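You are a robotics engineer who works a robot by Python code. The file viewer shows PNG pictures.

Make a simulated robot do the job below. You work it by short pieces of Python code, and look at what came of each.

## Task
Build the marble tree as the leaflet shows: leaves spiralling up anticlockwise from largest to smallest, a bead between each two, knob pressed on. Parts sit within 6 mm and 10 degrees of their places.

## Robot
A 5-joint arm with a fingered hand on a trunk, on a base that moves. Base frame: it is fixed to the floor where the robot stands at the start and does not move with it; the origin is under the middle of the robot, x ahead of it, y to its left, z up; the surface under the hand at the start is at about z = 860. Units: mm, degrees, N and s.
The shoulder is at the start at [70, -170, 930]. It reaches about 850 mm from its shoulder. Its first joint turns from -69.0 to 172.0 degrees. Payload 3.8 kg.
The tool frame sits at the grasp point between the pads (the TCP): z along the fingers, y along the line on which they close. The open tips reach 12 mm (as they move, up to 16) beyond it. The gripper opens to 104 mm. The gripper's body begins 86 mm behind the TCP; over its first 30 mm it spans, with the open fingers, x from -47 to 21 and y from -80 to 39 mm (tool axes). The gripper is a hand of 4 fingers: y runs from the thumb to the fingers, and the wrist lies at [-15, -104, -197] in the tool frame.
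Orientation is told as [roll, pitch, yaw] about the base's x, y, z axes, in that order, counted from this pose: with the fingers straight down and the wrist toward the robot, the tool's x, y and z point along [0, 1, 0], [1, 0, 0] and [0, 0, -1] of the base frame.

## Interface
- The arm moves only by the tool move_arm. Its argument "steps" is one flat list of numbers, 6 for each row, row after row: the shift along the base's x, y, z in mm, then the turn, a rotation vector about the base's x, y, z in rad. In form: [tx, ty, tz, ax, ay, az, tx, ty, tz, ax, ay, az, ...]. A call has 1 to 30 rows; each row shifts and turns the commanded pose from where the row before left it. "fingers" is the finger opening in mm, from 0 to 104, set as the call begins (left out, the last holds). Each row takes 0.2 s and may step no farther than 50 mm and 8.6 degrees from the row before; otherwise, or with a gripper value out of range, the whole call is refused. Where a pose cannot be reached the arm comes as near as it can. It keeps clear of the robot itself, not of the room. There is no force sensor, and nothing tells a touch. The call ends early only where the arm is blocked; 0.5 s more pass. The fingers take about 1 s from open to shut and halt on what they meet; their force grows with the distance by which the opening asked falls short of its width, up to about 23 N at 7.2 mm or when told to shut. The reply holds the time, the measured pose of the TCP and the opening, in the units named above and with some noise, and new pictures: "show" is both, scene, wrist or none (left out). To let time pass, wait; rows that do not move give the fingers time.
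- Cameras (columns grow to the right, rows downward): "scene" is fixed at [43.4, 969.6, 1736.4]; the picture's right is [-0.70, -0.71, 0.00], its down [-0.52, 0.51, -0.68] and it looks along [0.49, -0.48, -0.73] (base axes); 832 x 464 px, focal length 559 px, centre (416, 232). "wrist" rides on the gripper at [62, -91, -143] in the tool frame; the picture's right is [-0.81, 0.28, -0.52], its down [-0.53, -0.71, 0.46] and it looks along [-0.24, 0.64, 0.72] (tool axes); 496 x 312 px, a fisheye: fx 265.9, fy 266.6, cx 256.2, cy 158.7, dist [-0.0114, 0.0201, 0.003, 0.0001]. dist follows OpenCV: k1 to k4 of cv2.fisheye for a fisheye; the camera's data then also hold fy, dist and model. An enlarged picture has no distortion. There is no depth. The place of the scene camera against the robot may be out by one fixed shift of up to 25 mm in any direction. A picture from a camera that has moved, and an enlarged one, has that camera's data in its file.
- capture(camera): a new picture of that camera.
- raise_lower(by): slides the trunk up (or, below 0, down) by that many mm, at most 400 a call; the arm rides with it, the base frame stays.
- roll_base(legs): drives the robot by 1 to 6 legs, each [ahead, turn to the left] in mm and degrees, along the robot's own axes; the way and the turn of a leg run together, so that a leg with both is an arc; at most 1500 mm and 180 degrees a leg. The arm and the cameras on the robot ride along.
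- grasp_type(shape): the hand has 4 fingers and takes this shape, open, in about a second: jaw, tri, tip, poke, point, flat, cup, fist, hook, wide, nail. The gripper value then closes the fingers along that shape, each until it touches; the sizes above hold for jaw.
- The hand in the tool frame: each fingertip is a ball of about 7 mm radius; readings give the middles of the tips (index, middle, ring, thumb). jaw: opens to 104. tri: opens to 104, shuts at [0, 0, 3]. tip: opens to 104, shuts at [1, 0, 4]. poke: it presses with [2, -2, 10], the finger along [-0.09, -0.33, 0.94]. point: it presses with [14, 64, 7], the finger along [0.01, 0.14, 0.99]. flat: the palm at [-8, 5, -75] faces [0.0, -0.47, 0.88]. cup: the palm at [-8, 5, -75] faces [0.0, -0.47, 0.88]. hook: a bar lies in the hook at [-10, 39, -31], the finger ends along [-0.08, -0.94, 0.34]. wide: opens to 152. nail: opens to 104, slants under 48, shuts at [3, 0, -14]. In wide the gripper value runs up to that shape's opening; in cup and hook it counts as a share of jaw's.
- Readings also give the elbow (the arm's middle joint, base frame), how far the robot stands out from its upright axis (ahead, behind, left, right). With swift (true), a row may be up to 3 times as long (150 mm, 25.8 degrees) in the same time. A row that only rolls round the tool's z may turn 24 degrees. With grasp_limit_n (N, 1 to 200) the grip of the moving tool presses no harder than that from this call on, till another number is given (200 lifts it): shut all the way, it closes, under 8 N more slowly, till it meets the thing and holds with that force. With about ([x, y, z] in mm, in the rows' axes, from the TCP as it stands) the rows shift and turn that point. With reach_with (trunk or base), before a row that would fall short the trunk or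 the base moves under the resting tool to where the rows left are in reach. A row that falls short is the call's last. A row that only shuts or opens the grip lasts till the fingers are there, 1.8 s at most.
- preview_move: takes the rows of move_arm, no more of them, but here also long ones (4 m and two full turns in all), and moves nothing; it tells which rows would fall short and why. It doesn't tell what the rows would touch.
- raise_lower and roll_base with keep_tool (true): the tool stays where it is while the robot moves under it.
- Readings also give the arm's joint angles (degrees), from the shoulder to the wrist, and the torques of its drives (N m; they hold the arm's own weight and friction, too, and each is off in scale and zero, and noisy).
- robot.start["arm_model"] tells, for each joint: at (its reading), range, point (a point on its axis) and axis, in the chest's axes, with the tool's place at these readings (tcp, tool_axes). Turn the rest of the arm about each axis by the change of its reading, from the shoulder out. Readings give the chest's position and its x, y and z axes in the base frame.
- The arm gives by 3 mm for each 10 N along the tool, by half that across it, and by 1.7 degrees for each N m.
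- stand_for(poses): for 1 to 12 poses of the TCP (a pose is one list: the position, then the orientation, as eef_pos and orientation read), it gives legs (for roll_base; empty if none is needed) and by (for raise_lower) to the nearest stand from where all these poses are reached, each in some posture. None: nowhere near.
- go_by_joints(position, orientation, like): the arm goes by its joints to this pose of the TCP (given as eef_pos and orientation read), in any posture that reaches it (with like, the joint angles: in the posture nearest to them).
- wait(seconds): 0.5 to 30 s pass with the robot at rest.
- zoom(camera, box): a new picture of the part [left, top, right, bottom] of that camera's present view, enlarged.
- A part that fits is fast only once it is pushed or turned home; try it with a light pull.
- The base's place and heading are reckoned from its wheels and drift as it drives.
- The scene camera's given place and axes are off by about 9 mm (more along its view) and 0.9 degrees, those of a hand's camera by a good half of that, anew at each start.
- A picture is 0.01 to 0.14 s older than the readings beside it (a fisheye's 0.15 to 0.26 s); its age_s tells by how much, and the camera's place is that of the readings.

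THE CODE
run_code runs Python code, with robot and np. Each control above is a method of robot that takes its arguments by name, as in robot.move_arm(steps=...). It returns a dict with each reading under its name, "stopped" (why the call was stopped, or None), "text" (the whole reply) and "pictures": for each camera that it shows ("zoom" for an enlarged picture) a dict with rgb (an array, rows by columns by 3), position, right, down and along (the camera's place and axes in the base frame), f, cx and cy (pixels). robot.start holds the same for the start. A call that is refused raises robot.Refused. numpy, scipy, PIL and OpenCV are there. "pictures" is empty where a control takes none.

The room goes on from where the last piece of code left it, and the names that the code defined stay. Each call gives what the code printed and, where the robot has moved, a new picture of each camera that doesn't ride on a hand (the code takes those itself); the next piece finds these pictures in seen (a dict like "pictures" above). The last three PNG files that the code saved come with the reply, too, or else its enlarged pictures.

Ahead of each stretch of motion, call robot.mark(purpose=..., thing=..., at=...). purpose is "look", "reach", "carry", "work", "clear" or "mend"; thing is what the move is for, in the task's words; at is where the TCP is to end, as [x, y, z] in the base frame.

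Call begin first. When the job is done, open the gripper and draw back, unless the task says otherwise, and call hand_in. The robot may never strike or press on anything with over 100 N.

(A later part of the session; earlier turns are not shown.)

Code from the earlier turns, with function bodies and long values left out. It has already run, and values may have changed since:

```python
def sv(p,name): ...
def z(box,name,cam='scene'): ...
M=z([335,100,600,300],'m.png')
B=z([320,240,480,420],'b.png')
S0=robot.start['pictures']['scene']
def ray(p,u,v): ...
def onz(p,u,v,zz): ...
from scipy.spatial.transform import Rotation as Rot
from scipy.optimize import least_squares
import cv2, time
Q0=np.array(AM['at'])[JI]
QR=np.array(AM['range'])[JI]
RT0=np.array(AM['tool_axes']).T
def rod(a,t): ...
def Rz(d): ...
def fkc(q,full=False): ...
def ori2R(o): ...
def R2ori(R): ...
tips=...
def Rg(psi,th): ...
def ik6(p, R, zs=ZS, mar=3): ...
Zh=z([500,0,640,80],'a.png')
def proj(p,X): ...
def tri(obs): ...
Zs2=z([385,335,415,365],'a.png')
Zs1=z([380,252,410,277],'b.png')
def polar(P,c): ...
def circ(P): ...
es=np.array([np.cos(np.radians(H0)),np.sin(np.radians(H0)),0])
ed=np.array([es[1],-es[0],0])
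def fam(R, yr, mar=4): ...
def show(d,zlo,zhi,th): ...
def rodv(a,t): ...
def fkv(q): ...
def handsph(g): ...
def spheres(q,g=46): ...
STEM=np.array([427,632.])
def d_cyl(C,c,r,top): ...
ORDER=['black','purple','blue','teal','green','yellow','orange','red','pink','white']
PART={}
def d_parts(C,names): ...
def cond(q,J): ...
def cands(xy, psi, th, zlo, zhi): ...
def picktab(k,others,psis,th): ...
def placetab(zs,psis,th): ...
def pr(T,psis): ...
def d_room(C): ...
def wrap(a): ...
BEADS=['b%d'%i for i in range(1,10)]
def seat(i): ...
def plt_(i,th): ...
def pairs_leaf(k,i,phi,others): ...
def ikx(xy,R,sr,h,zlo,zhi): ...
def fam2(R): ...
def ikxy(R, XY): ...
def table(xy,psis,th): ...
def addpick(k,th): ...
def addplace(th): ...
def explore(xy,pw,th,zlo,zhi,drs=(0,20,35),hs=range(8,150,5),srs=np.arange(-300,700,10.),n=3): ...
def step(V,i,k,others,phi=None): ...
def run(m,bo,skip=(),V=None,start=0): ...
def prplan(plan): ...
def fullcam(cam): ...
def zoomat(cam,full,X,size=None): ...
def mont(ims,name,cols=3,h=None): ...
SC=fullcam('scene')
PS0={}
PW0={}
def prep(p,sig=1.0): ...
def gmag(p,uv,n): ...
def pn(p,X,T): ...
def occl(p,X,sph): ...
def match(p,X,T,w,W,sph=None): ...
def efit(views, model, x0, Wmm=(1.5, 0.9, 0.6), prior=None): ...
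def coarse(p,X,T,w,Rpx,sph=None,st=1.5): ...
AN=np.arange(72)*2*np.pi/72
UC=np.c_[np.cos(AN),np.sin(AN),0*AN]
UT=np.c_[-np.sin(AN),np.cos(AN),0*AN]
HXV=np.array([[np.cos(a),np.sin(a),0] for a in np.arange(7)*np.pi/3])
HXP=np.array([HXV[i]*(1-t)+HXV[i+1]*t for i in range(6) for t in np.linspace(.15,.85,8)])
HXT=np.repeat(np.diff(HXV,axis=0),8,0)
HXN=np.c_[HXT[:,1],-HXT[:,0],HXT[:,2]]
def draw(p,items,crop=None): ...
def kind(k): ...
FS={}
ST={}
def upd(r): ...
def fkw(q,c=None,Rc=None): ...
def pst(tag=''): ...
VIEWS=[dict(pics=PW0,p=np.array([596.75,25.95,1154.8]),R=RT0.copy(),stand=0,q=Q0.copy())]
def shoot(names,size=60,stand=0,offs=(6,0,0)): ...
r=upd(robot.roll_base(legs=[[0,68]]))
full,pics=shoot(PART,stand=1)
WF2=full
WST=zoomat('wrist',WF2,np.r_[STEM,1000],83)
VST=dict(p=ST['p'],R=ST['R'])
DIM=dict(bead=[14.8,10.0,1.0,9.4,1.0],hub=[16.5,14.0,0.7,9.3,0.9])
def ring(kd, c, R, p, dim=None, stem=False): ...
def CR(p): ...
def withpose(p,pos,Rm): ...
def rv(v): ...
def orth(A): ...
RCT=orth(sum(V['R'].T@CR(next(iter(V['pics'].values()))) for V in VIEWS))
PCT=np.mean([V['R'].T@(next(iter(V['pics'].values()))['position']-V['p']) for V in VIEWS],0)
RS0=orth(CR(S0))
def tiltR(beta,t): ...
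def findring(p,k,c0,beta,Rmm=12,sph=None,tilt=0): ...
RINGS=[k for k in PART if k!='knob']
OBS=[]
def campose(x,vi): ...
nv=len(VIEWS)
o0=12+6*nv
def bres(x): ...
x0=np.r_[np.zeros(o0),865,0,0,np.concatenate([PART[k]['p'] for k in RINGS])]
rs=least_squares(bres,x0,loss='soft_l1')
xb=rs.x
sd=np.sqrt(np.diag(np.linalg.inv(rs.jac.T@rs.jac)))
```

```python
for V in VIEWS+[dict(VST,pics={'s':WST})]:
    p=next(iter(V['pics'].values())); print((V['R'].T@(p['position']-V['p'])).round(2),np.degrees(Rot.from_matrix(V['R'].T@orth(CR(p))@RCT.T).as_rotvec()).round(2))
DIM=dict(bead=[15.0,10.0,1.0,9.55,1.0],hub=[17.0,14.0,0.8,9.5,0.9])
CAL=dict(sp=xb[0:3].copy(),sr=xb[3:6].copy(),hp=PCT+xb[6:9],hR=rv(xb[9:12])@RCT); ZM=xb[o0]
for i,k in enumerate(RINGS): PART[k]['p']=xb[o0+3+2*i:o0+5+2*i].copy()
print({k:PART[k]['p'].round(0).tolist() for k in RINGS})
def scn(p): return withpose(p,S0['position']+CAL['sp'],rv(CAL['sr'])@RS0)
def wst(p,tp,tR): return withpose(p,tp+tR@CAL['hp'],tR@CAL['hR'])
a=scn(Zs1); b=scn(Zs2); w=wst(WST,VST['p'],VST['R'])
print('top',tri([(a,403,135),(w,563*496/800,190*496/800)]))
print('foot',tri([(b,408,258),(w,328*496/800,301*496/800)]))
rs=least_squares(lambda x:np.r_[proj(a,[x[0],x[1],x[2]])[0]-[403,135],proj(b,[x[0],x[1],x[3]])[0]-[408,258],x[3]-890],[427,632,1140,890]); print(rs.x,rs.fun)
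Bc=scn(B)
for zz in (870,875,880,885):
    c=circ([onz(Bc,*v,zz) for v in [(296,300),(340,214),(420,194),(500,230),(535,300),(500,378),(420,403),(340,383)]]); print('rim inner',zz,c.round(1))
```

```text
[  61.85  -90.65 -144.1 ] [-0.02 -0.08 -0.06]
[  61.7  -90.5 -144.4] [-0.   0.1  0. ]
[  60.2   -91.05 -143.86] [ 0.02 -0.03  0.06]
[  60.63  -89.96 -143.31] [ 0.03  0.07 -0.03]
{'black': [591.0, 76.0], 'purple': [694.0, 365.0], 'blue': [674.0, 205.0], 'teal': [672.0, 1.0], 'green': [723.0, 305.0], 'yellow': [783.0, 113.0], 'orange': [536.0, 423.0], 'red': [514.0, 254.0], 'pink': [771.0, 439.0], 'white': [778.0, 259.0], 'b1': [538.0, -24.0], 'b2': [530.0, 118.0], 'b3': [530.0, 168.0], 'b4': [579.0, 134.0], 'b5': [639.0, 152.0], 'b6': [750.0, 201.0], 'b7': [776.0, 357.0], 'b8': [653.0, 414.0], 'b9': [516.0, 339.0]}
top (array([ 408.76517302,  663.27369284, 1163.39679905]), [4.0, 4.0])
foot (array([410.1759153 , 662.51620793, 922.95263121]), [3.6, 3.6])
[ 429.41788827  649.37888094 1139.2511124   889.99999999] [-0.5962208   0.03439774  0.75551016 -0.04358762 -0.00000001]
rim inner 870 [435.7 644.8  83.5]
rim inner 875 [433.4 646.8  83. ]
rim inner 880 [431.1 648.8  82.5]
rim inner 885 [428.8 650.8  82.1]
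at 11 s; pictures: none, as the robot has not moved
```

```python
STEM=np.array([429.5,649.4]); ZTOP=1140.; S0c=scn(S0); Mc=scn(M)
for v in [(646,176),(560,292),(446,463),(457,97)]:
    X=onz(S0c,*v,855); print('table',X.round(0),round(X@es),round(X@ed))
LA=onz(S0c,189,453,855); LB=onz(S0c,364,290,855); LE=(LB-LA)/np.linalg.norm(LB-LA); LW=np.linalg.norm(LB-LA)
LU=np.array([-LE[1]*152,LE[0]*152,260]); LH=np.linalg.norm(LU); LU/=LH; LN=np.cross(LE,LU); LN*=np.sign(LN[2]); print(LA,LB)
PART['knob']['p']=onz(scn(PS0['black']),251,205,ZM)[:2]; print('knob',PART['knob']['p'])
for k in ORDER:
    d=onz(Mc,*tips[k],ZM+2)[:2]-PART[k]['p']; PART[k].update(L=np.hypot(*d),r=17,top=ZM+14)
    PART[k]['beta']=float(np.median([PART[k]['beta']+wrap(o['beta']-PART[k]['beta']) for o in OBS if o['k']==k])); print(k,round(PART[k]['L']),round(PART[k]['beta'],1),[round(o['beta'],1) for o in OBS if o['k']==k])
for k in BEADS: PART[k].update(r=15,top=ZM+10)
PART['knob'].update(r=17,top=ZM+40)
def d_room(C):
    d=C@ed; s=C@es; zz=C[...,2]
    dt=np.hypot(np.hypot(np.maximum(345-d,0),np.maximum(-190-s,0)),np.maximum(zz-ZM,0))
    dw=np.minimum(922-d,np.sqrt(np.maximum(868-d,0)**2+(zz-np.clip(zz,940,982))**2+np.maximum(-25-s,0)**2))
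    X=C-LA; a=X@LE; b=X@LU; n=X@LN
    dl=np.sqrt((a-np.clip(a,0,LW))**2+(b-np.clip(b,0,LH))**2+(n-np.clip(n,-150,0))**2)
    return dt,np.minimum(dw,dl)
def d_parts(C,names):
    D=np.full(C.shape[:-1],1e3)
    for k in names:
        P=PART[k]; D=np.minimum(D,d_cyl(C,P['p'],P['r'],P['top']))
        if 'beta' in P:
            e=np.array([np.cos(np.radians(P['beta'])),np.sin(np.radians(P['beta']))])
            for f,r in((.33,13),(.5,19),(.65,22),(.82,18)): D=np.minimum(D,d_cyl(C,P['p']+e*P['L']*f,r,ZM+7))
    return D
DR=np.zeros(3)   # world = Rz(DR[2]) @ odometry + DR[:2]
def o2w(p,R=None):
    A=Rz(DR[2]); pw=A@np.asarray(p,float)+np.r_[DR[:2],0]
    return pw if R is None else (pw,A@R)
def chestw():
    c=o2w(ST['c']); return c,ST['h']+DR[2]
def solveq(xy,R,q0,c=None,h=None):
    # posture that puts the TCP over xy with axes R (world); returns q and tcp z - chest z
    if c is None: c,h=chestw()
    A=Rz(h); t=A.T@(np.r_[xy[:2],0]-np.r_[c[:2],0]); Rr=A.T@R; q=np.array(q0,float)
    for _ in range(60):
        p,Rq,_p,J=fkv(q); e=np.r_[(t-p[0])[:2],np.degrees(Rot.from_matrix(Rr@Rq[0].T).as_rotvec())]
        if np.abs(e).max()<1e-3: return q,p[0,2]
        Jr=J[0][[0,1,3,4,5]]; dq=np.linalg.solve(Jr.T@Jr+1e-5*np.eye(5),Jr.T@e); q+=dq*min(1,4/np.abs(dq).max())
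    return None,None
def qpath(qs,n=120):
    # smooth path through the postures
    qs=np.array(qs,float); d=np.r_[0,np.cumsum(np.linalg.norm(np.diff(qs,axis=0),axis=1)+1e-6)]
    from scipy.interpolate import PchipInterpolator
    return PchipInterpolator(d,qs)(np.linspace(0,d[-1],n))
def mkrows(Qp,vmax=46,wmax=8.0,dqmax=9.0,ease=True):
    p,R,_,_=fkv(Qp); dp=np.linalg.norm(np.diff(p,axis=0),axis=1); dr=np.degrees(Rot.from_matrix(R[1:]@R[:-1].transpose(0,2,1)).magnitude())
    u=np.r_[0,np.cumsum(np.maximum.reduce([dp/vmax,dr/wmax,np.abs(np.diff(Qp,axis=0)).max(1)/dqmax])+1e-9)]
    if u[-1]<=1.0: w=np.array([0.6,0.4]) if u[-1]>0.15 else np.array([1.0])
    else:
        n=max(int(np.ceil(u[-1]-1.25)),0); w=np.r_[0.45,np.ones(n),0.55,0.25]
    s=np.r_[0,np.cumsum(w)]/w.sum()*u[-1]; Q=np.stack([np.interp(s,u,Qp[:,i]) for i in range(5)],1)
    p,R,_,_=fkv(Q); A=ST['Rc']
    rows=np.c_[np.diff(p,axis=0)@A.T,Rot.from_matrix(R[1:]@R[:-1].transpose(0,2,1)).as_rotvec()@A.T]
    return rows,Q
ONMAT=list(PART); PLACED=[]; ZSEAT=890.
def clear(Qp,c=None,h=None,g=46,held=None,skip=()):
    if c is None: c,h=chestw()
    C,r,p,R,J=spheres(Qp,g); A=Rz(h); C=C@A.T+np.asarray(c).reshape(-1,1,3)
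    if held is not None:
        Hc=(p[:,None]+np.einsum('nij,kj->nki',R,held[:,:3]))@A.T+np.asarray(c).reshape(-1,1,3); C=np.concatenate([C,Hc],1); r=np.r_[r,held[:,3]]
    dt,dw=d_room(C); dp=d_parts(C,[k for k in ONMAT if k not in skip]); ds=d_cyl(C,STEM,9,ZTOP)
    dtree=d_cyl(C,STEM,95,882)
    for k,phi,zz in PLACED:
        dtree=np.minimum(dtree,d_cyl(C,STEM,17,zz))
        if phi is not None:
            e=np.array([np.cos(np.radians(phi)),np.sin(np.radians(phi))])
            for f,rr in((.33,13),(.5,19),(.65,22),(.82,18)): dtree=np.minimum(dtree,d_cyl(C,STEM+e*PART[k]['L']*f,rr,zz-5))
    return {n:(d-r).min(1) for n,d in (('table',dt),('wall',dw),('parts',dp),('stem',ds),('tree',dtree))}
def prc(cl): print({n:(round(float(v.min())),round(float(v.argmin()/max(len(v)-1,1)),2)) for n,v in cl.items()})
def options(xy,ths,pws,c,h,zlo,zhi):
    out=[]
    for th in ths:
        for pw in pws:
            j,q,dzc=ikxy(Rg(pw-h,th),((xy-c[:2])@Rz(h)[:2,:2])[None])
            for n in range(len(j)):
                if zhi-dzc[n]>1482 or zlo-dzc[n]<620: continue
                dq,dz=cond(q[n:n+1],fkv(q[n])[3]); out.append(dict(th=th,pw=pw,q=q[n],dz=dzc[n],c=float(dq.max()/9+dz[0]/25),mar=float(np.minimum(q[n]-QR[:,0],QR[:,1]-q[n]).min())))
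    return out
c,h=chestw()
for o in options(PART['black']['p'],(36,42),range(195,232,6),c,h,870,930): print(o['th'],o['pw'],o['q'].round(),round(870-o['dz']),round(o['c'],2),round(o['mar']))
```

```text
table [ 378. -122.  855.] -174 357
table [319. 316. 855.] 268 360
table [248. 722. 855.] 681 346
table [936. -56. 855.] -186 919
[ 549.36528493 1002.49289037  855.        ] [599.17246458 587.89155475 855.        ]
knob [661.14483786  98.76521524]
black 121 -81.0 [np.float64(-87.3), np.float64(-74.7), np.float64(-97.2), np.float64(-70.8)]
purple 112 -166.8 [np.float64(-155.2), np.float64(-167.6), np.float64(-166.0), np.float64(-171.7)]
blue 106 -174.2 [np.float64(-173.2), np.float64(-176.2), np.float64(-173.8), np.float64(-174.7)]
teal 101 26.1 [np.float64(36.1), np.float64(26.2), np.float64(26.0), np.float64(25.5)]
green 96 -164.1 [np.float64(-163.7), np.float64(-165.2), np.float64(-164.5), np.float64(-163.1)]
yellow 88 161.6 [np.float64(165.3), np.float64(160.0), np.float64(158.5), np.float64(163.1)]
orange 87 4.5 [np.float64(5.3), np.float64(4.5), np.float64(4.5)]
red 79 31.5 [np.float64(33.7), np.float64(31.3), np.float64(31.8), np.float64(30.4)]
pink 71 171.3 [np.float64(164.8), np.float64(170.9), np.float64(172.4), np.float64(171.7)]
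white 63 96.5 [np.float64(97.4), np.float64(96.0), np.float64(97.0), np.float64(94.9)]
42 207 [  38.   31.   14. -105. -155.] 1383 1.1 10
42 213 [  30.   30.   27. -110. -157.] 1393 1.37 5
at 11 s; pictures: none, as the robot has not moved
```

```python
a=scn(Zh); tp=np.array([596.7,26,1154.8])
def onx(p,u,v,xt):
    d=ray(p,u,v); t=(tp[1]+xt-p['position'][1])/d[1]; return (RT0.T@(p['position']+t*d-tp)).round(1)
print('index tip',onx(a,198,265,1),'thumb tip',onx(a,461,375,0),'mid tip',onx(a,368,207,-9),'mid DIP',onx(a,328,234,-10),'mid PIP',onx(a,272,195,-11))
print('index DIP',onx(a,213,238,2),'PIP',onx(a,235,190,4),'thumb IP',onx(a,458,315,0),'MP',onx(a,447,222,0),'base',onx(a,428,140,0))
pb=PS0['purple']; ims=[]
for k in ('purple','black','pink'):
    P=PART[k]; e=Rz(P['beta'])[:,0]
    pic=scn(zoomat('scene',scn(SC),np.r_[P['p'],ZM]+e*P['L']*.42,95)); PART[k]['zs']=pic; sv(pic,k+'.png')
```

```text
index tip [ 1.  59.8  7.9] thumb tip [  0.  -55.2   7.7] mid tip [ -9.   -0.5 -32.7] mid DIP [-10.   14.2 -16.8] mid PIP [-11.   40.6 -22.1]
index DIP [ 2.  54.4 -5.2] PIP [  4.   47.  -27.1] thumb IP [  0.  -49.  -13.1] MP [  0.  -37.4 -43.6] base [  0.  -23.8 -68.6]
at 11 s; pictures: purple.png, black.png, pink.png
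```

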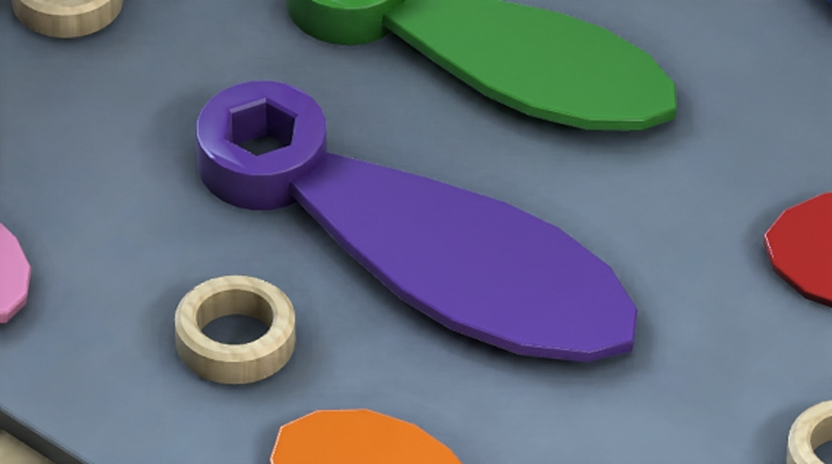

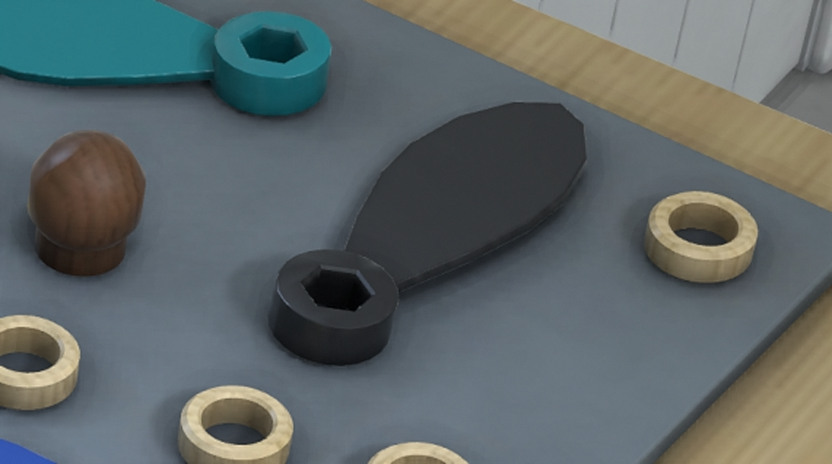

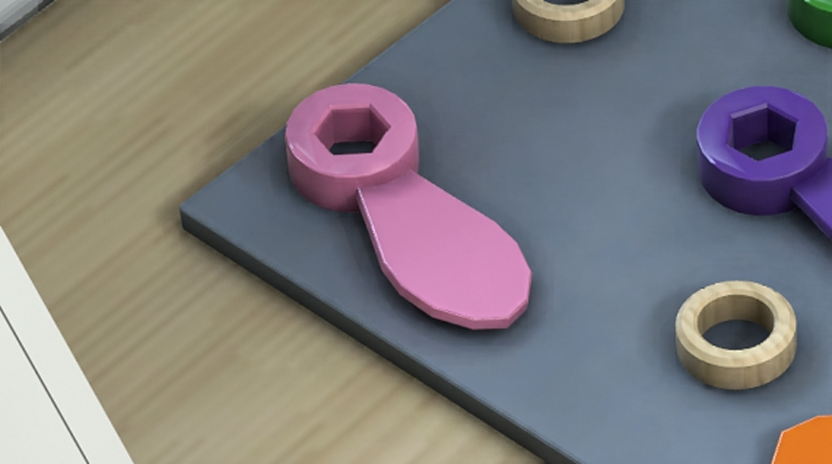

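```python
def handsph(g):
    h=g/2+7
    return np.array([[0,-h,3,7],[0,-h-4,-16,11],[0,-max(h,32)-2,-38,12],[3,-30,-60,17],[3,-26,-82,18],
      [1,h,3,7],[2,h+8,-11,10],[4,max(h,34)+8,-32,11],[6,38,-58,11],[8,30,-80,14],
      [-10,12,-25,8],[-28,9,-33,8],[-11,36,-30,9],[-29,33,-38,9],[-9,-4,-45,7],[-25,-7,-53,7],
      [-12,10,-108,36],[-12,-30,-122,38],[-14,-68,-155,44],[-15,-104,-197,50],[62,-97,-150,28]],float)
for k,Lf,Rt in [('purple',[(293,183),(335,232),(385,280),(443,318),(517,345),(585,352),(633,341)],[(326,152),(430,176),(505,201),(565,233),(612,268),(637,312)]),('pink',[(358,188),(383,258),(398,285),(430,309),(470,321),(510,318)],[(413,171),(490,217),(516,240),(531,268),(529,301)])]:
    P=PART[k]; pic=P['zs']
    for zz in (8,5,2):
        f=lambda v:(Rz(P['beta']).T@(onz(pic,*v,ZM+zz)-np.r_[P['p'],0]))[:2].round(1).tolist()
        print(k,zz,[f(v) for v in Lf],'|',[f(v) for v in Rt])
pic=zoomat('wrist',fullcam('wrist'),ST['p']+ST['R']@[0,-59,2],80)
V=VIEWS[0]; mont([V['pics'][k]['rgb'] for k in ('purple','pink','green')]+[VIEWS[1]['pics'][k]['rgb'] for k in ('purple','pink','black')],'a.png')
```

```text
purple 8 [[15.0, -8.3], [33.7, -17.8], [53.4, -25.7], [72.7, -29.5], [93.2, -27.8], [108.7, -21.1], [117.0, -11.6]] | [[16.2, 5.9], [43.6, 12.3], [64.7, 14.5], [83.5, 12.5], [99.9, 7.9], [112.9, -2.3]]
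purple 5 [[13.4, -5.7], [32.0, -15.2], [51.9, -23.2], [71.2, -27.0], [91.8, -25.3], [107.4, -18.5], [115.7, -9.0]] | [[14.5, 8.5], [42.1, 15.0], [63.2, 17.2], [82.1, 15.2], [98.5, 10.5], [111.5, 0.3]]
purple 2 [[11.7, -3.1], [30.4, -12.7], [50.3, -20.7], [69.8, -24.4], [90.3, -22.8], [106.0, -16.0], [114.3, -6.4]] | [[12.8, 11.1], [40.5, 17.6], [61.7, 19.8], [80.7, 17.8], [97.1, 13.2], [110.2, 2.9]]
pink 8 [[14.8, -7.2], [40.1, -15.8], [50.4, -17.9], [62.3, -16.0], [71.8, -10.3], [76.9, -1.6]] | [[17.9, 7.5], [43.9, 14.2], [54.8, 14.9], [65.4, 12.4], [74.8, 5.5]]
pink 5 [[12.1, -5.8], [37.4, -14.3], [47.8, -16.5], [59.8, -14.6], [69.3, -8.8], [74.4, -0.2]] | [[15.2, 9.0], [41.2, 15.7], [52.2, 16.4], [62.8, 13.9], [72.3, 7.0]]
pink 2 [[9.3, -4.3], [34.8, -12.9], [45.2, -15.0], [57.2, -13.1], [66.7, -7.3], [71.9, 1.3]] | [[12.5, 10.6], [38.6, 17.3], [49.6, 18.0], [60.2, 15.5], [69.7, 8.5]]
at 11 s; pictures: a.png
```

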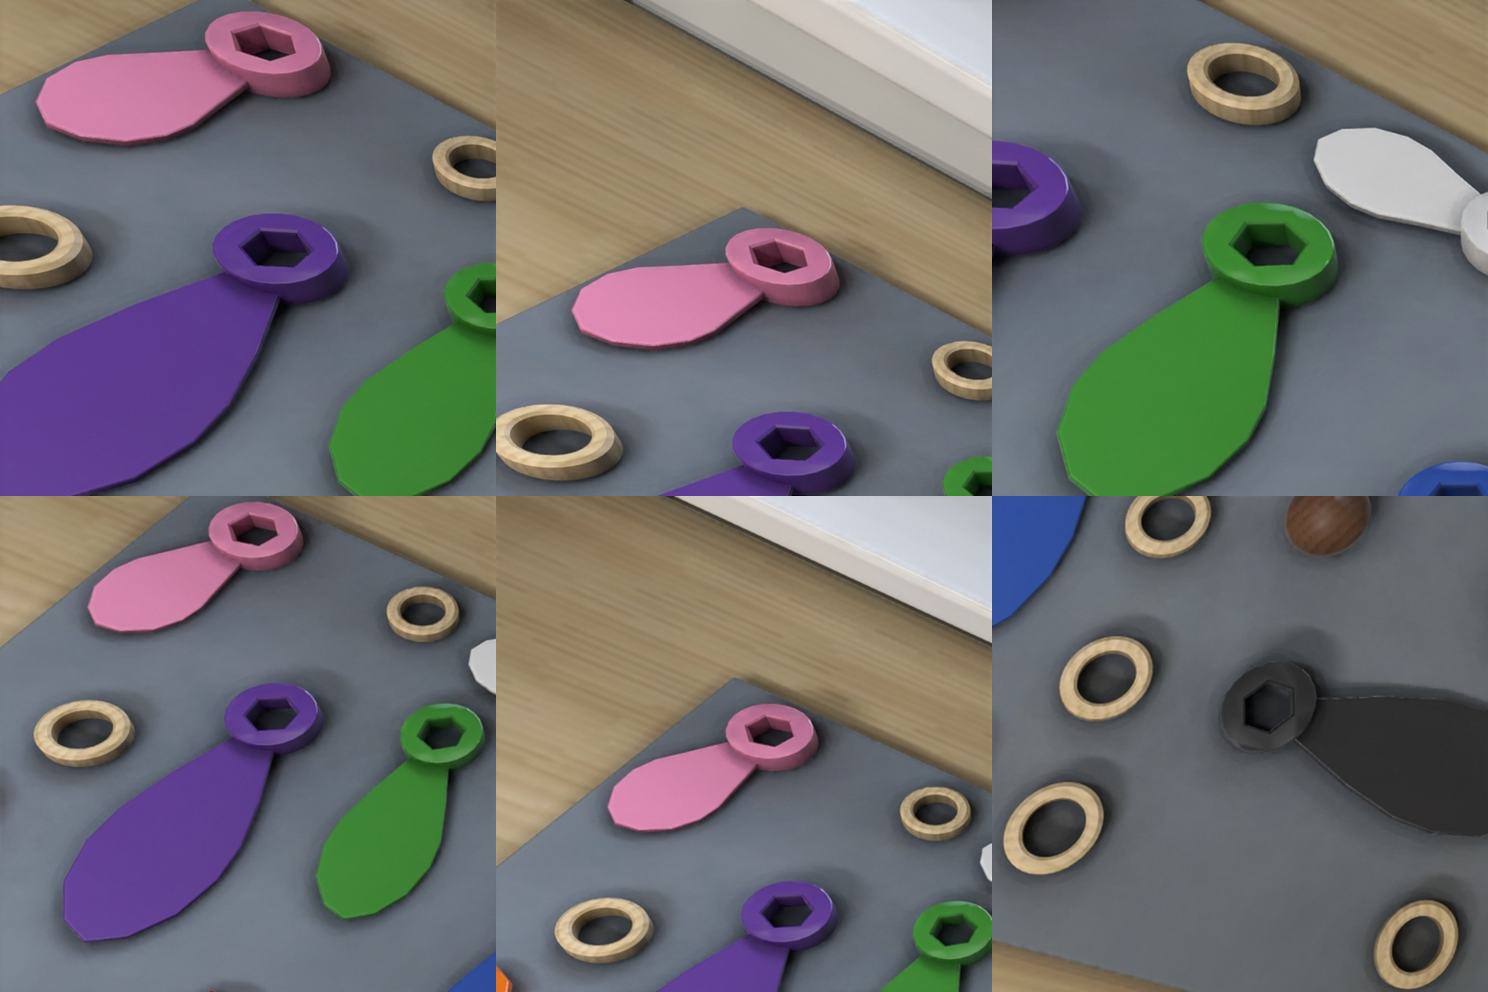

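```python
def vpic(vi,k):
    pos,R=campose(xb,vi); return withpose(PS0[k] if vi<0 else VIEWS[vi]['pics'][k],pos,R)
def topview(p,k,zz,sc=4,Lx=(-25,135),Ly=35):
    P=PART[k]; xs=np.arange(Lx[0],Lx[1],1/sc); ys=np.arange(Ly,-Ly,-1/sc); G=np.stack(np.meshgrid(xs,ys),-1).reshape(-1,2)
    X=np.c_[G,np.full(len(G),zz)]@Rz(P['beta']).T+np.r_[P['p'],ZM]; uv=(proj(p,X)-.5).astype(np.float32).reshape(len(ys),len(xs),2)
    return cv2.remap(np.asarray(p['rgb']),uv[...,0],uv[...,1],cv2.INTER_CUBIC)
ims=[]
for k in ('purple','pink','teal','red'):
    A=topview(vpic(-1,k),k,6,5); Bv=topview(vpic(1,k),k,6,5); ims+=[np.vstack([A,Bv,(A//2+Bv//2)])]
mont(ims[:2],'a.png',2); mont(ims[2:],'b.png',2)
```

```text
at 11 s; pictures: a.png, b.png
```

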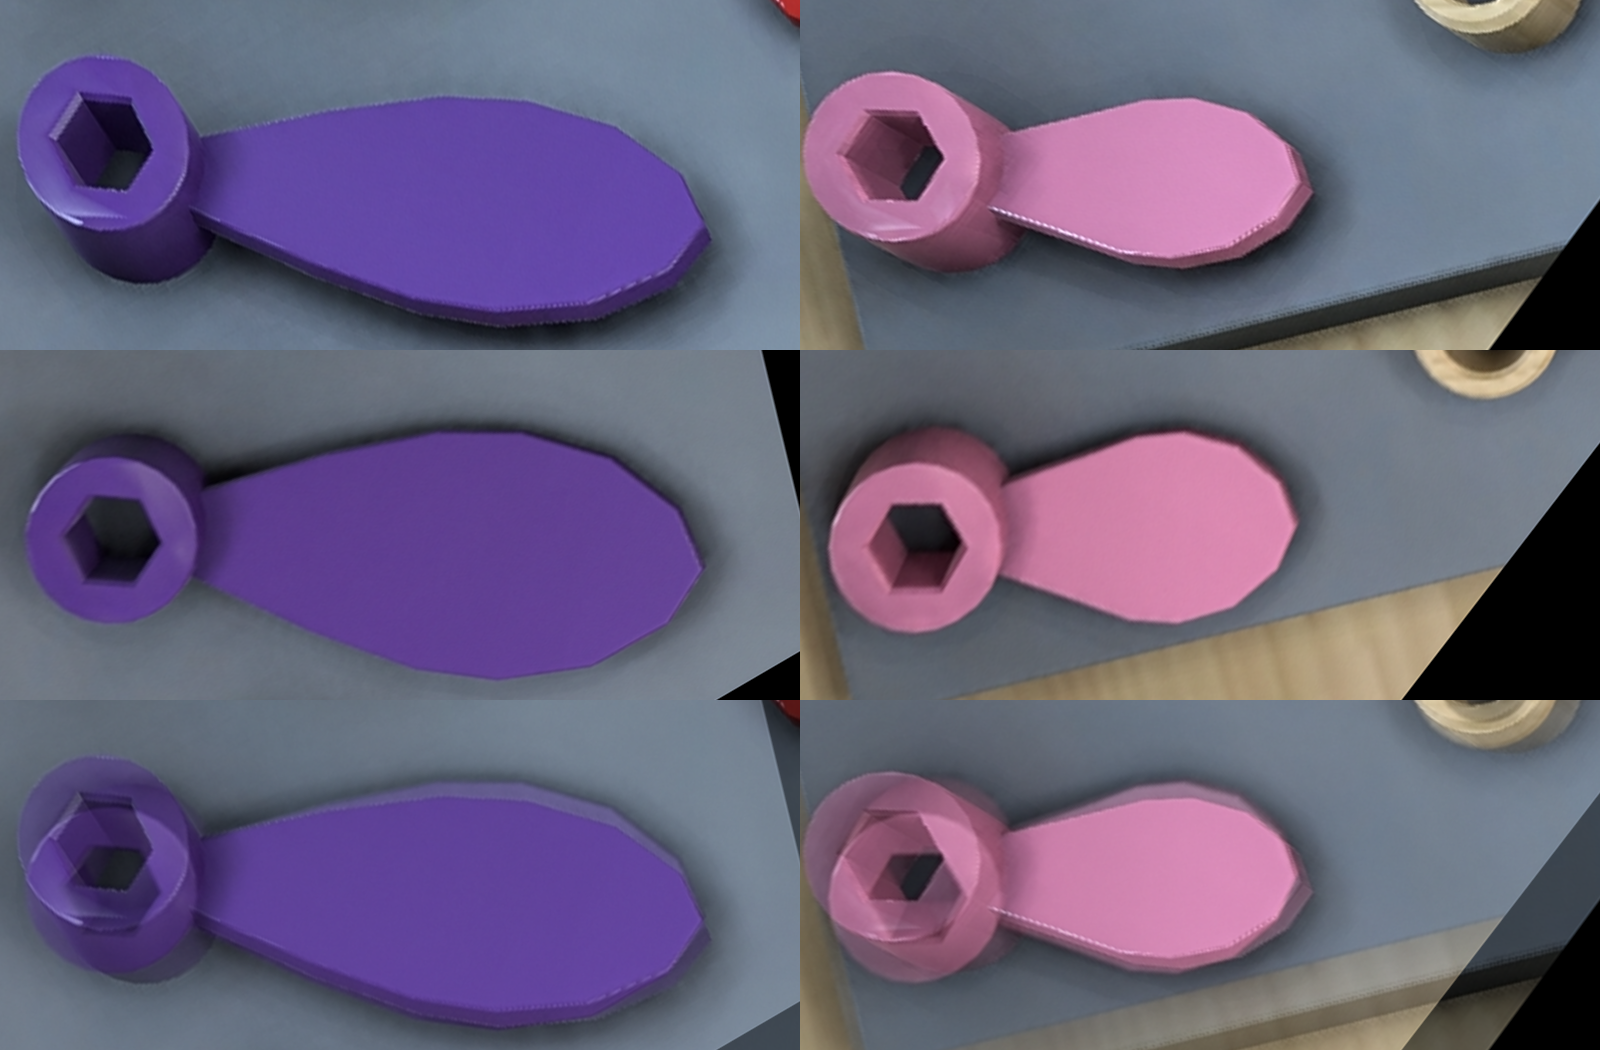

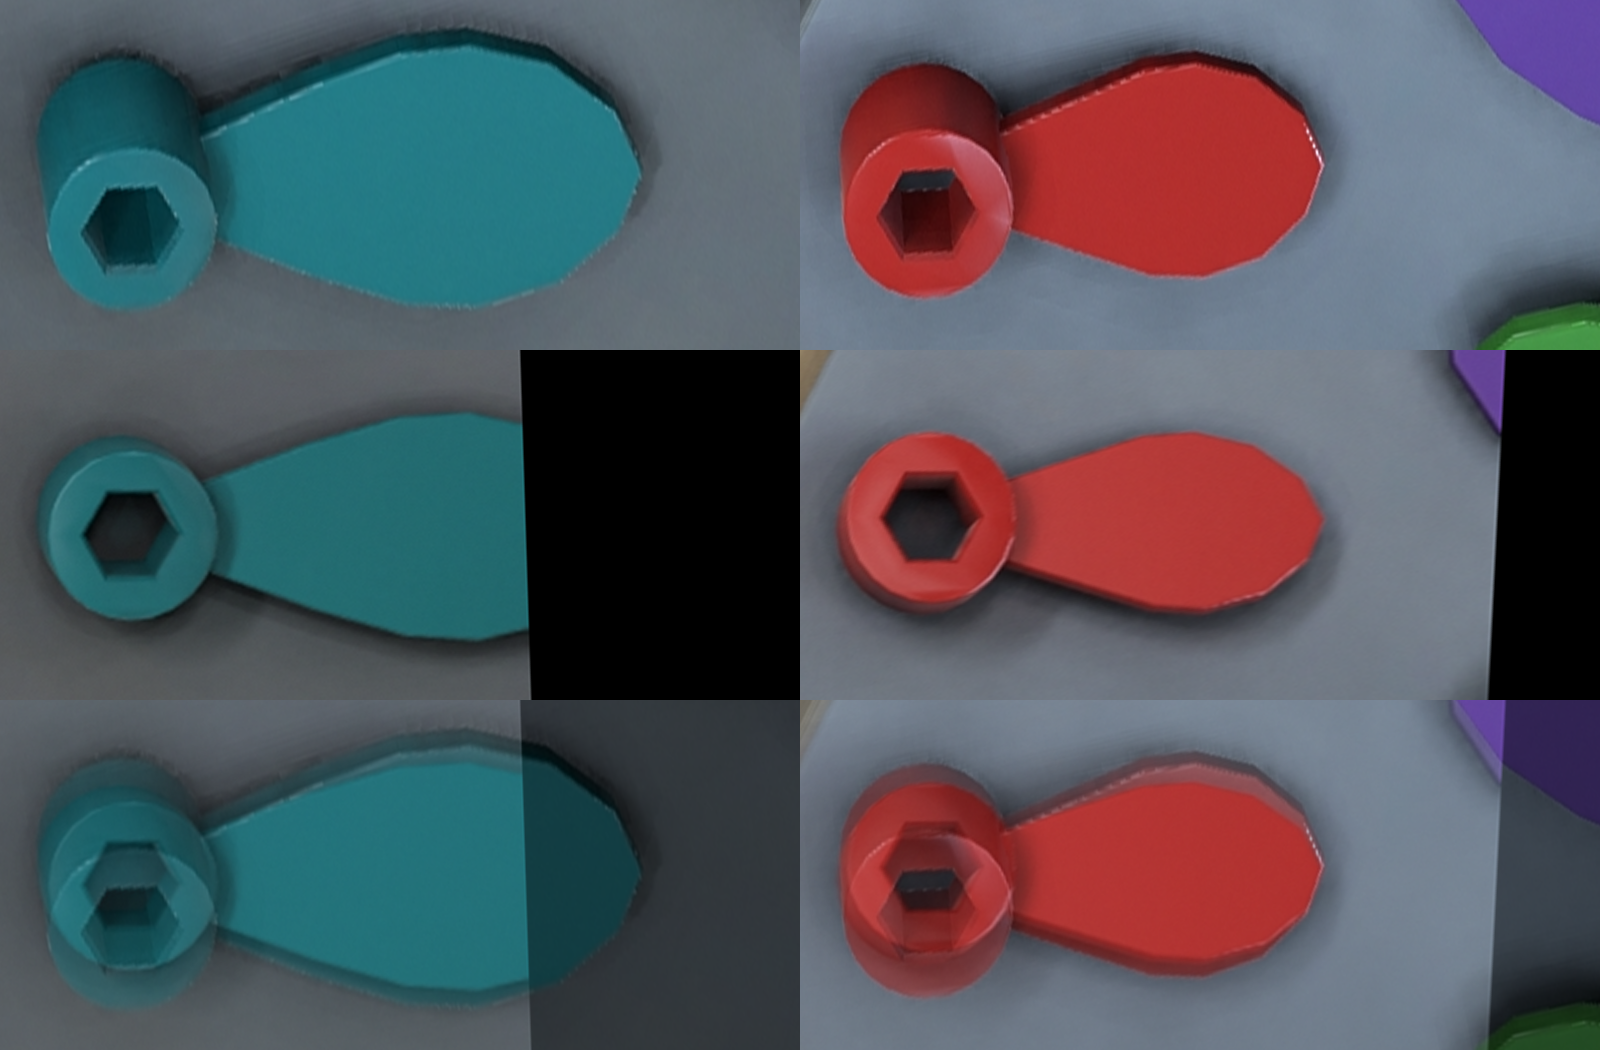

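```python
BL=dict(u=np.array([.25,.47,.625,.795,.935]),w=np.array([.69,.93,1,.84,.47]),neck=9.,z0=5.5,pitch=0.,bank=-6.,th=3.)
FR=np.linspace(.12,.88,6)
def blade(L,W,c,R,p,B=None):
    B=B or BL; xs=np.r_[15,13+B['u']*(L-13),L]; ws=np.r_[B['neck'],B['w']*W,0]
    V=np.r_[np.c_[xs,-ws],np.c_[xs,ws][-2::-1]]; D=np.diff(V,axis=0)
    P=(V[:-1,None]+FR[None,:,None]*D[:,None]).reshape(-1,2); T=np.repeat(D/np.linalg.norm(D,axis=1)[:,None],len(FR),0)
    P=np.c_[P,0*P[:,0]]; T=np.c_[T,0*T[:,0]]; N=np.c_[T[:,1],-T[:,0],T[:,2]]
    Rb=R@rod([0,1,0],np.radians(B['pitch']))@rod([1,0,0],np.radians(B['bank'])); cb=c+R@[0,0,B['z0']]
    cam=Rb.T@(p['position']-cb); Vv=cam-P; s=(Vv*N).sum(1)/np.linalg.norm(Vv,axis=1)
    P[:,2]=np.where(s>0,-1,1)*(B['th']/2-0.3)
    X=P@Rb.T+cb; w=np.where(np.abs(s)>0.0,0.7,0)*np.where(P[:,0]>21,1,0)
    return X,T@Rb.T,w
def ring(kd,c,R,p,dim=None):
    Ro,Hh,co,Ri,ci=dim if dim is not None else DIM[kd]; cam=R.T@(p['position']-c)
    V=cam-[0,0,Hh/2]-UC*Ro; V/=np.linalg.norm(V,axis=1)[:,None]; vr=(V*UC).sum(1); vz=V[:,2]
    lo=(vr+vz>0)[:,None]; Xt=np.where(lo,UC*Ro+[0,0,Hh-co],UC*(Ro-co)+[0,0,Hh])
    Xb=np.where((vr-vz>0)[:,None],UC*(Ro-co),UC*Ro+[0,0,co])
    wt=np.where(vr<-0.01,1,0.0); wb=np.where(vr>0.01,1,0.0)
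    if kd=='hub': m=np.abs(wrap(np.degrees(AN)))>48; wb=wb*m; wt=wt*np.where(m,1,0.4)
    if kd=='bead': Xi,Ti,Ni=UC*Ri,UT,UC
    else: Xi,Ti,Ni=HXP*Ri,HXT,HXN
    V=cam-[0,0,Hh]-Xi; V/=np.linalg.norm(V,axis=1)[:,None]; vi=-(V*Ni).sum(1)
    Xn=np.where((vi+V[:,2]>0)[:,None],Xi+[0,0,Hh-ci],Xi+Ni*ci+[0,0,Hh]); wn=np.where(vi<-0.02,0.8,0)
    Xf=Xi+[0,0,ci]; E=Xf+V*((Hh-ci)/V[:,2])[:,None]; wf=np.where((vi>0.02)&(np.hypot(E[:,0],E[:,1])<Ri*(0.85 if kd=='hub' else 0.95)),0.4,0)
    X=np.vstack([Xt,Xb,Xn,Xf]); T=np.vstack([UT,UT,Ti,Ti])
    return X@R.T+c,T@R.T,np.r_[wt,wb,wn,wf]
def cat(*ms): return tuple(np.concatenate([m[i] for m in ms]) for i in range(3))
def leafm(k,c,R,p): return cat(ring('hub',c,R,p),blade(PART[k]['L'],PART[k]['W'],c,R,p))
def score(p,m,sph=None,cap=3.5):
    X,T,w=m; uv,n=pn(p,X,T); w=w*~occl(p,X,sph); return float((np.minimum(gmag(p,uv[None],n[None])[0],cap)*w).sum())
BETA1=dict(black=-88,purple=-170,blue=-175.5,teal=25.5,green=-165,yellow=162.5,orange=5,red=32,pink=171.3,white=96)
res_={}; ims=[]
for n,k in enumerate(ORDER):
    P=PART[k]; L0=122-n*6.0; W0=25.4-n*0.8
    vs=[vpic(vi,k) for vi in (-1,0,1) if vi<0 or k in VIEWS[vi]['pics']]
    for i,v in enumerate(vs): v['i']=i
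    def mod(x,p):
        B=dict(BL,z0=BL['z0']+x[8],pitch=x[9],bank=BL['bank']+x[10],neck=9+x[11],w=BL['w']+np.r_[x[12:14],0,x[14:16]]/20)
        R=Rz(BETA1[k]+x[3])@rv([x[4],x[5],0]); c=np.r_[P['p'],ZM]+x[:3]+p['right']*x[21+2*p['i']]+p['down']*x[22+2*p['i']]
        return cat(ring('hub',c,R,p,np.array(DIM['hub'])+x[16:21]),blade(L0+x[6],W0+x[7],c,R,p,B))
    pri=lambda x:np.r_[x[:3]*.02,x[3]*.002,x[4:6]*.01,x[6:8]*.01,x[8:16]*.03,x[16:21]*[.3,.3,1,.3,1],x[21:]*.3]
    x,info=efit([(v,None) for v in vs],mod,np.zeros(27),Wmm=(3,2,1.2,.8,.6),prior=pri); res_[k]=x
    print('%-7s'%k,'beta %.1f'%(BETA1[k]+x[3]),'z',x[2].round(1),'tilt',x[4:6].round(1),'L,W',(L0+x[6]).round(1),(W0+x[7]).round(1),'z0,pitch,bank,neck',(x[8:12]+[5.5,0,-6,9]).round(1),x[12:16].round(1),'dim',(x[16:21]+DIM['hub']).round(2),info)
    if k in('black','purple','white'): ims+=[draw(v,[mod(x,v)],240) for v in vs]
mont(ims,'a.png',3,520)
```

```text
black   beta -85.0 z 0.4 tilt [2.1 1.3] L,W 126.0 27.7 z0,pitch,bank,neck [  5.9   0.6 -12.6   8.3] [-0.8 -0.3  0.3  1. ] dim [16.93 14.54  0.78  9.77  0.89] {'n': 370, 'inl': 0.86, 'med': 0.119}
purple  beta -171.4 z 0.2 tilt [2.6 1.3] L,W 116.1 23.5 z0,pitch,bank,neck [  7.1  -0.5 -11.7   7.9] [0.4 0.7 0.2 0.1] dim [16.82 14.34  0.67  9.65  0.93] {'n': 444, 'inl': 0.89, 'med': 0.068}
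blue    beta -175.1 z -0.2 tilt [2.2 1.5] L,W 110.3 23.1 z0,pitch,bank,neck [ 6.7  0.2 -8.8  8.3] [0.5 0.8 0.2 0.2] dim [16.88 14.36  0.72  9.68  0.92] {'n': 431, 'inl': 0.98, 'med': 0.047}
teal    beta 26.0 z 0.6 tilt [2.3 1.6] L,W 103.5 22.3 z0,pitch,bank,neck [ 7.5 -0.1 -7.1  8.1] [0.2 0.6 0.2 0. ] dim [16.86 13.87  0.44  9.76  0.75] {'n': 423, 'inl': 0.98, 'med': 0.055}
green   beta -164.5 z -1.1 tilt [1.1 1.3] L,W 98.3 21.3 z0,pitch,bank,neck [ 6.6  0.  -8.5  8.4] [0.5 0.8 0.1 0.1] dim [16.87 14.46  0.76  9.75  0.9 ] {'n': 451, 'inl': 0.97, 'med': 0.051}
yellow  beta 163.7 z -0.7 tilt [0.7 1.4] L,W 92.1 20.5 z0,pitch,bank,neck [ 6.8  0.5 -8.8  8.3] [0.4 0.7 0.1 0.2] dim [16.84 14.27  0.66  9.73  0.92] {'n': 446, 'inl': 0.99, 'med': 0.044}
Traceback (most recent call last):
  File "code35", line 36, in <module>
    vs=[vpic(vi,k) for vi in (-1,0,1) if vi<0 or k in VIEWS[vi]['pics']]
        ~~~~^^^^^^
  File "code34", line 3, in vpic
    pos,R=campose(xb,vi); return withpose(PS0[k] if vi<0 else VIEWS[vi]['pics'][k],pos,R)
                                 ~~~~~~~~^^^^^^^^^^^^^^^^^^^^^^^^^^^^^^^^^^^^^^^^^^^^^^^^
  File "code29", line 22, in withpose
    prep(p); q=dict(p); q['position']=pos; q['right'],q['down'],q['along']=Rm.T; return q
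    ~~~~^^^
  File "code25", line 4, in prep
    if '_g' not in p:
       ^^^^^^^^^^^^^
TypeError: argument of type 'NoneType' is not iterable
at 11 s; pictures: none, as the robot has not moved
```

```python
BL.update(z0=6.9,bank=-8.5,neck=8.3,w=np.array([.715,.965,1,.845,.477])); DIM['hub']=[16.87,14.3,0.72,9.73,0.9]; ims=[]
for n,k in enumerate(ORDER):
    P=PART[k]; L0=122-n*6.0; W0=24.5-n*0.8
    vs=[vpic(vi,k) for vi in (-1,0,1) if vi<0 or VIEWS[vi]['pics'].get(k) is not None]
    for i,v in enumerate(vs): v['i']=i
    def mod(x,p):
        R=Rz(BETA1[k]+x[3])@rv([1.4+x[4],1.5+x[5],0]); c=np.r_[P['p'],ZM]+x[:3]+p['right']*x[8+2*p['i']]+p['down']*x[9+2*p['i']]
        return cat(ring('hub',c,R,p),blade(L0+x[6],W0+x[7],c,R,p))
    pri=lambda x:np.r_[x[:3]*.02,x[3]*.002,x[4:6]*.02,x[6:8]*.2,x[8:]*.3]
    x,info=efit([(v,None) for v in vs],mod,np.zeros(14),Wmm=(2,1.2,.8,.6),prior=pri)
    P.update(beta=BETA1[k]+x[3],L=L0+x[6],W=W0+x[7],tilt=np.array([1.4+x[4],1.5+x[5]]),z=ZM+x[2],p=P['p']+x[:2])
    print('%-7s'%k,'beta %.1f'%P['beta'],'shift',x[:3].round(1),'tilt',P['tilt'].round(1),'L,W',P['L'].round(1),P['W'].round(1),info)
    if k in('black',): ims+=[draw(v,[mod(x,v)],240) for v in vs]
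mont(ims,'a.png',3,520)
SD=dict(R=9.0,Rt=6.7,ch=2.6,rp=5.0,hp=12.0,rr=2.2,rc=17.8)
def stemm(c,yaw,p,zfoot=None,D=None,Ls=(2,45),top=True):
    # c: middle of the hexagon's top face
    D=D or SD; R=Rz(yaw); cam=R.T@(p['position']-c); Xs=[];Ts=[];ws=[]
    def add(X,T,w): Xs.append(X);Ts.append(np.broadcast_to(T,X.shape));ws.append(np.broadcast_to(w,len(X)))
    Nf=HXN[::8]; vis=((cam[None]-Nf*D['R']*.866)*Nf).sum(1)>0
    zs=-D['ch']-np.linspace(Ls[0],Ls[1],14)
    for i in range(6):
        nv=int(vis[i])+int(vis[i-1]); add(HXV[i]*D['R']+np.outer(zs,[0,0,1]),np.array([0,0,1.]),[0,1,0.35][nv])
    if top:
        V=cam/np.linalg.norm(cam); vr=HXN@V
        Xo=HXP*D['R']-[0,0,D['ch']]; Xi=HXP*D['Rt']
        def hid(X):
            t=np.clip(-(X[:,:2]@V[:2])/(V[:2]@V[:2]),0,(D['hp']-X[:,2])/V[2]); return np.linalg.norm(X[:,:2]+t[:,None]*V[:2],axis=1)<D['rp']+.5
        cv=vr*D['ch']+V[2]*(D['R']-D['Rt'])*.866>0
        add(Xo,HXT,np.where(cv&~hid(Xo),np.where(vr<0,.8,.3),0)); add(Xi,HXT,np.where(hid(Xi),0,np.where(cv,.3,.8)))
        vr=UC@V; a=np.arctan2(-vr,V[2]); Xp=UC*(D['rp']-D['rr']+D['rr']*np.cos(a))[:,None]+np.outer(D['hp']-D['rr']+D['rr']*np.sin(a),[0,0,1])
        add(Xp[::2],UT[::2],np.where(vr<0,1.,0)[::2]); s=np.array([-V[1],V[0],0])/np.hypot(V[0],V[1])
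        for sg in(1,-1): add(sg*s*D['rp']+np.outer(np.linspace(2,D['hp']-D['rr'],6),[0,0,1]),np.array([0,0,1.]),.8)
    if zfoot is not None:
        h=zfoot-c[2]; V=cam-[0,0,h]; V/=np.linalg.norm(V)
        add(HXP*D['R']+[0,0,h],HXT,np.where(HXN@V>0,.8,0)); s=np.array([-V[1],V[0],0])/np.hypot(V[0],V[1])
        add(UC*D['rc']+[0,0,h],UT,np.where((UC@V>0)|(np.abs(UC@s)>.65),.5,0))
    return np.vstack(Xs)@R.T+c,np.vstack(Ts)@R.T,np.concatenate(ws)
a=scn(PS0['stemtop']); b=scn(PS0['stemfoot']); a['foot']=0; b['foot']=1
def mod(x,p):
    D=dict(SD); 
    for i,n in enumerate(['R','Rt','ch','rp','hp','rr','rc']): D[n]=SD[n]+x[4+i]
    c=np.r_[STEM,1127]+x[:3]
    return stemm(c,28.5+x[3],p,890,D,Ls=(185,228),top=False) if p['foot'] else stemm(c,28.5+x[3],p,None,D,Ls=(2,60))
x,info=efit([(a,None),(b,None)],mod,np.zeros(11),Wmm=(1.5,1,.7,.5),prior=lambda x:x*0.01); print(np.r_[STEM,1127]+x[:3],28.5+x[3],{n:round(SD[n]+x[4+i],2) for i,n in enumerate(['R','Rt','ch','rp','hp','rr','rc'])},info); xs_=x
mont([cv2.resize(draw(v,[mod(x,v)],130),None,fx=1.5,fy=1.5) for v in (a,b)],'b.png',2)
```

```text
black   beta -86.4 shift [-0.3  0.5  2.9] tilt [2.3 1.1] L,W 120.0 26.0 {'n': 348, 'inl': 0.78, 'med': 0.14}
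purple  beta -170.6 shift [ 0.7 -0.  -0.6] tilt [2.3 1.5] L,W 115.1 22.4 {'n': 402, 'inl': 0.92, 'med': 0.083}
blue    beta -175.1 shift [ 0.5 -0.3 -0.1] tilt [2.  1.9] L,W 110.3 23.1 {'n': 432, 'inl': 0.98, 'med': 0.065}
teal    beta 25.9 shift [-0.6  0.5  0.8] tilt [2.5 1. ] L,W 103.4 22.1 {'n': 416, 'inl': 0.94, 'med': 0.075}
green   beta -164.5 shift [ 0.8  0.1 -0.9] tilt [1.1 1.6] L,W 98.2 21.3 {'n': 450, 'inl': 0.97, 'med': 0.061}
yellow  beta 163.7 shift [ 0.8 -0.2 -1. ] tilt [0.5 1.8] L,W 92.2 20.5 {'n': 444, 'inl': 0.98, 'med': 0.054}
orange  beta 3.9 shift [-0.2  0.1 -0.7] tilt [0.3 1.5] L,W 86.2 19.2 {'n': 322, 'inl': 0.94, 'med': 0.068}
red     beta 32.1 shift [-0.3 -0.   0.3] tilt [0.9 1.5] L,W 79.8 18.3 {'n': 506, 'inl': 0.89, 'med': 0.098}
pink    beta 170.1 shift [ 0.2 -0.1 -0.1] tilt [0.6 2.2] L,W 73.9 17.4 {'n': 456, 'inl': 0.92, 'med': 0.099}
white   beta 96.5 shift [ 0.4  0.  -0.9] tilt [-0.1  0.2] L,W 68.3 16.8 {'n': 458, 'inl': 0.91, 'med': 0.074}
[ 430.112922    648.86520485 1127.54736471] 28.613603576792205 {'R': np.float64(9.08), 'Rt': np.float64(6.14), 'ch': np.float64(1.77), 'rp': np.float64(4.93), 'hp': np.float64(10.99), 'rr': np.float64(3.07), 'rc': np.float64(17.94)} {'n': 274, 'inl': 0.9, 'med': 0.084}
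at 11 s; pictures: a.png, b.png
```

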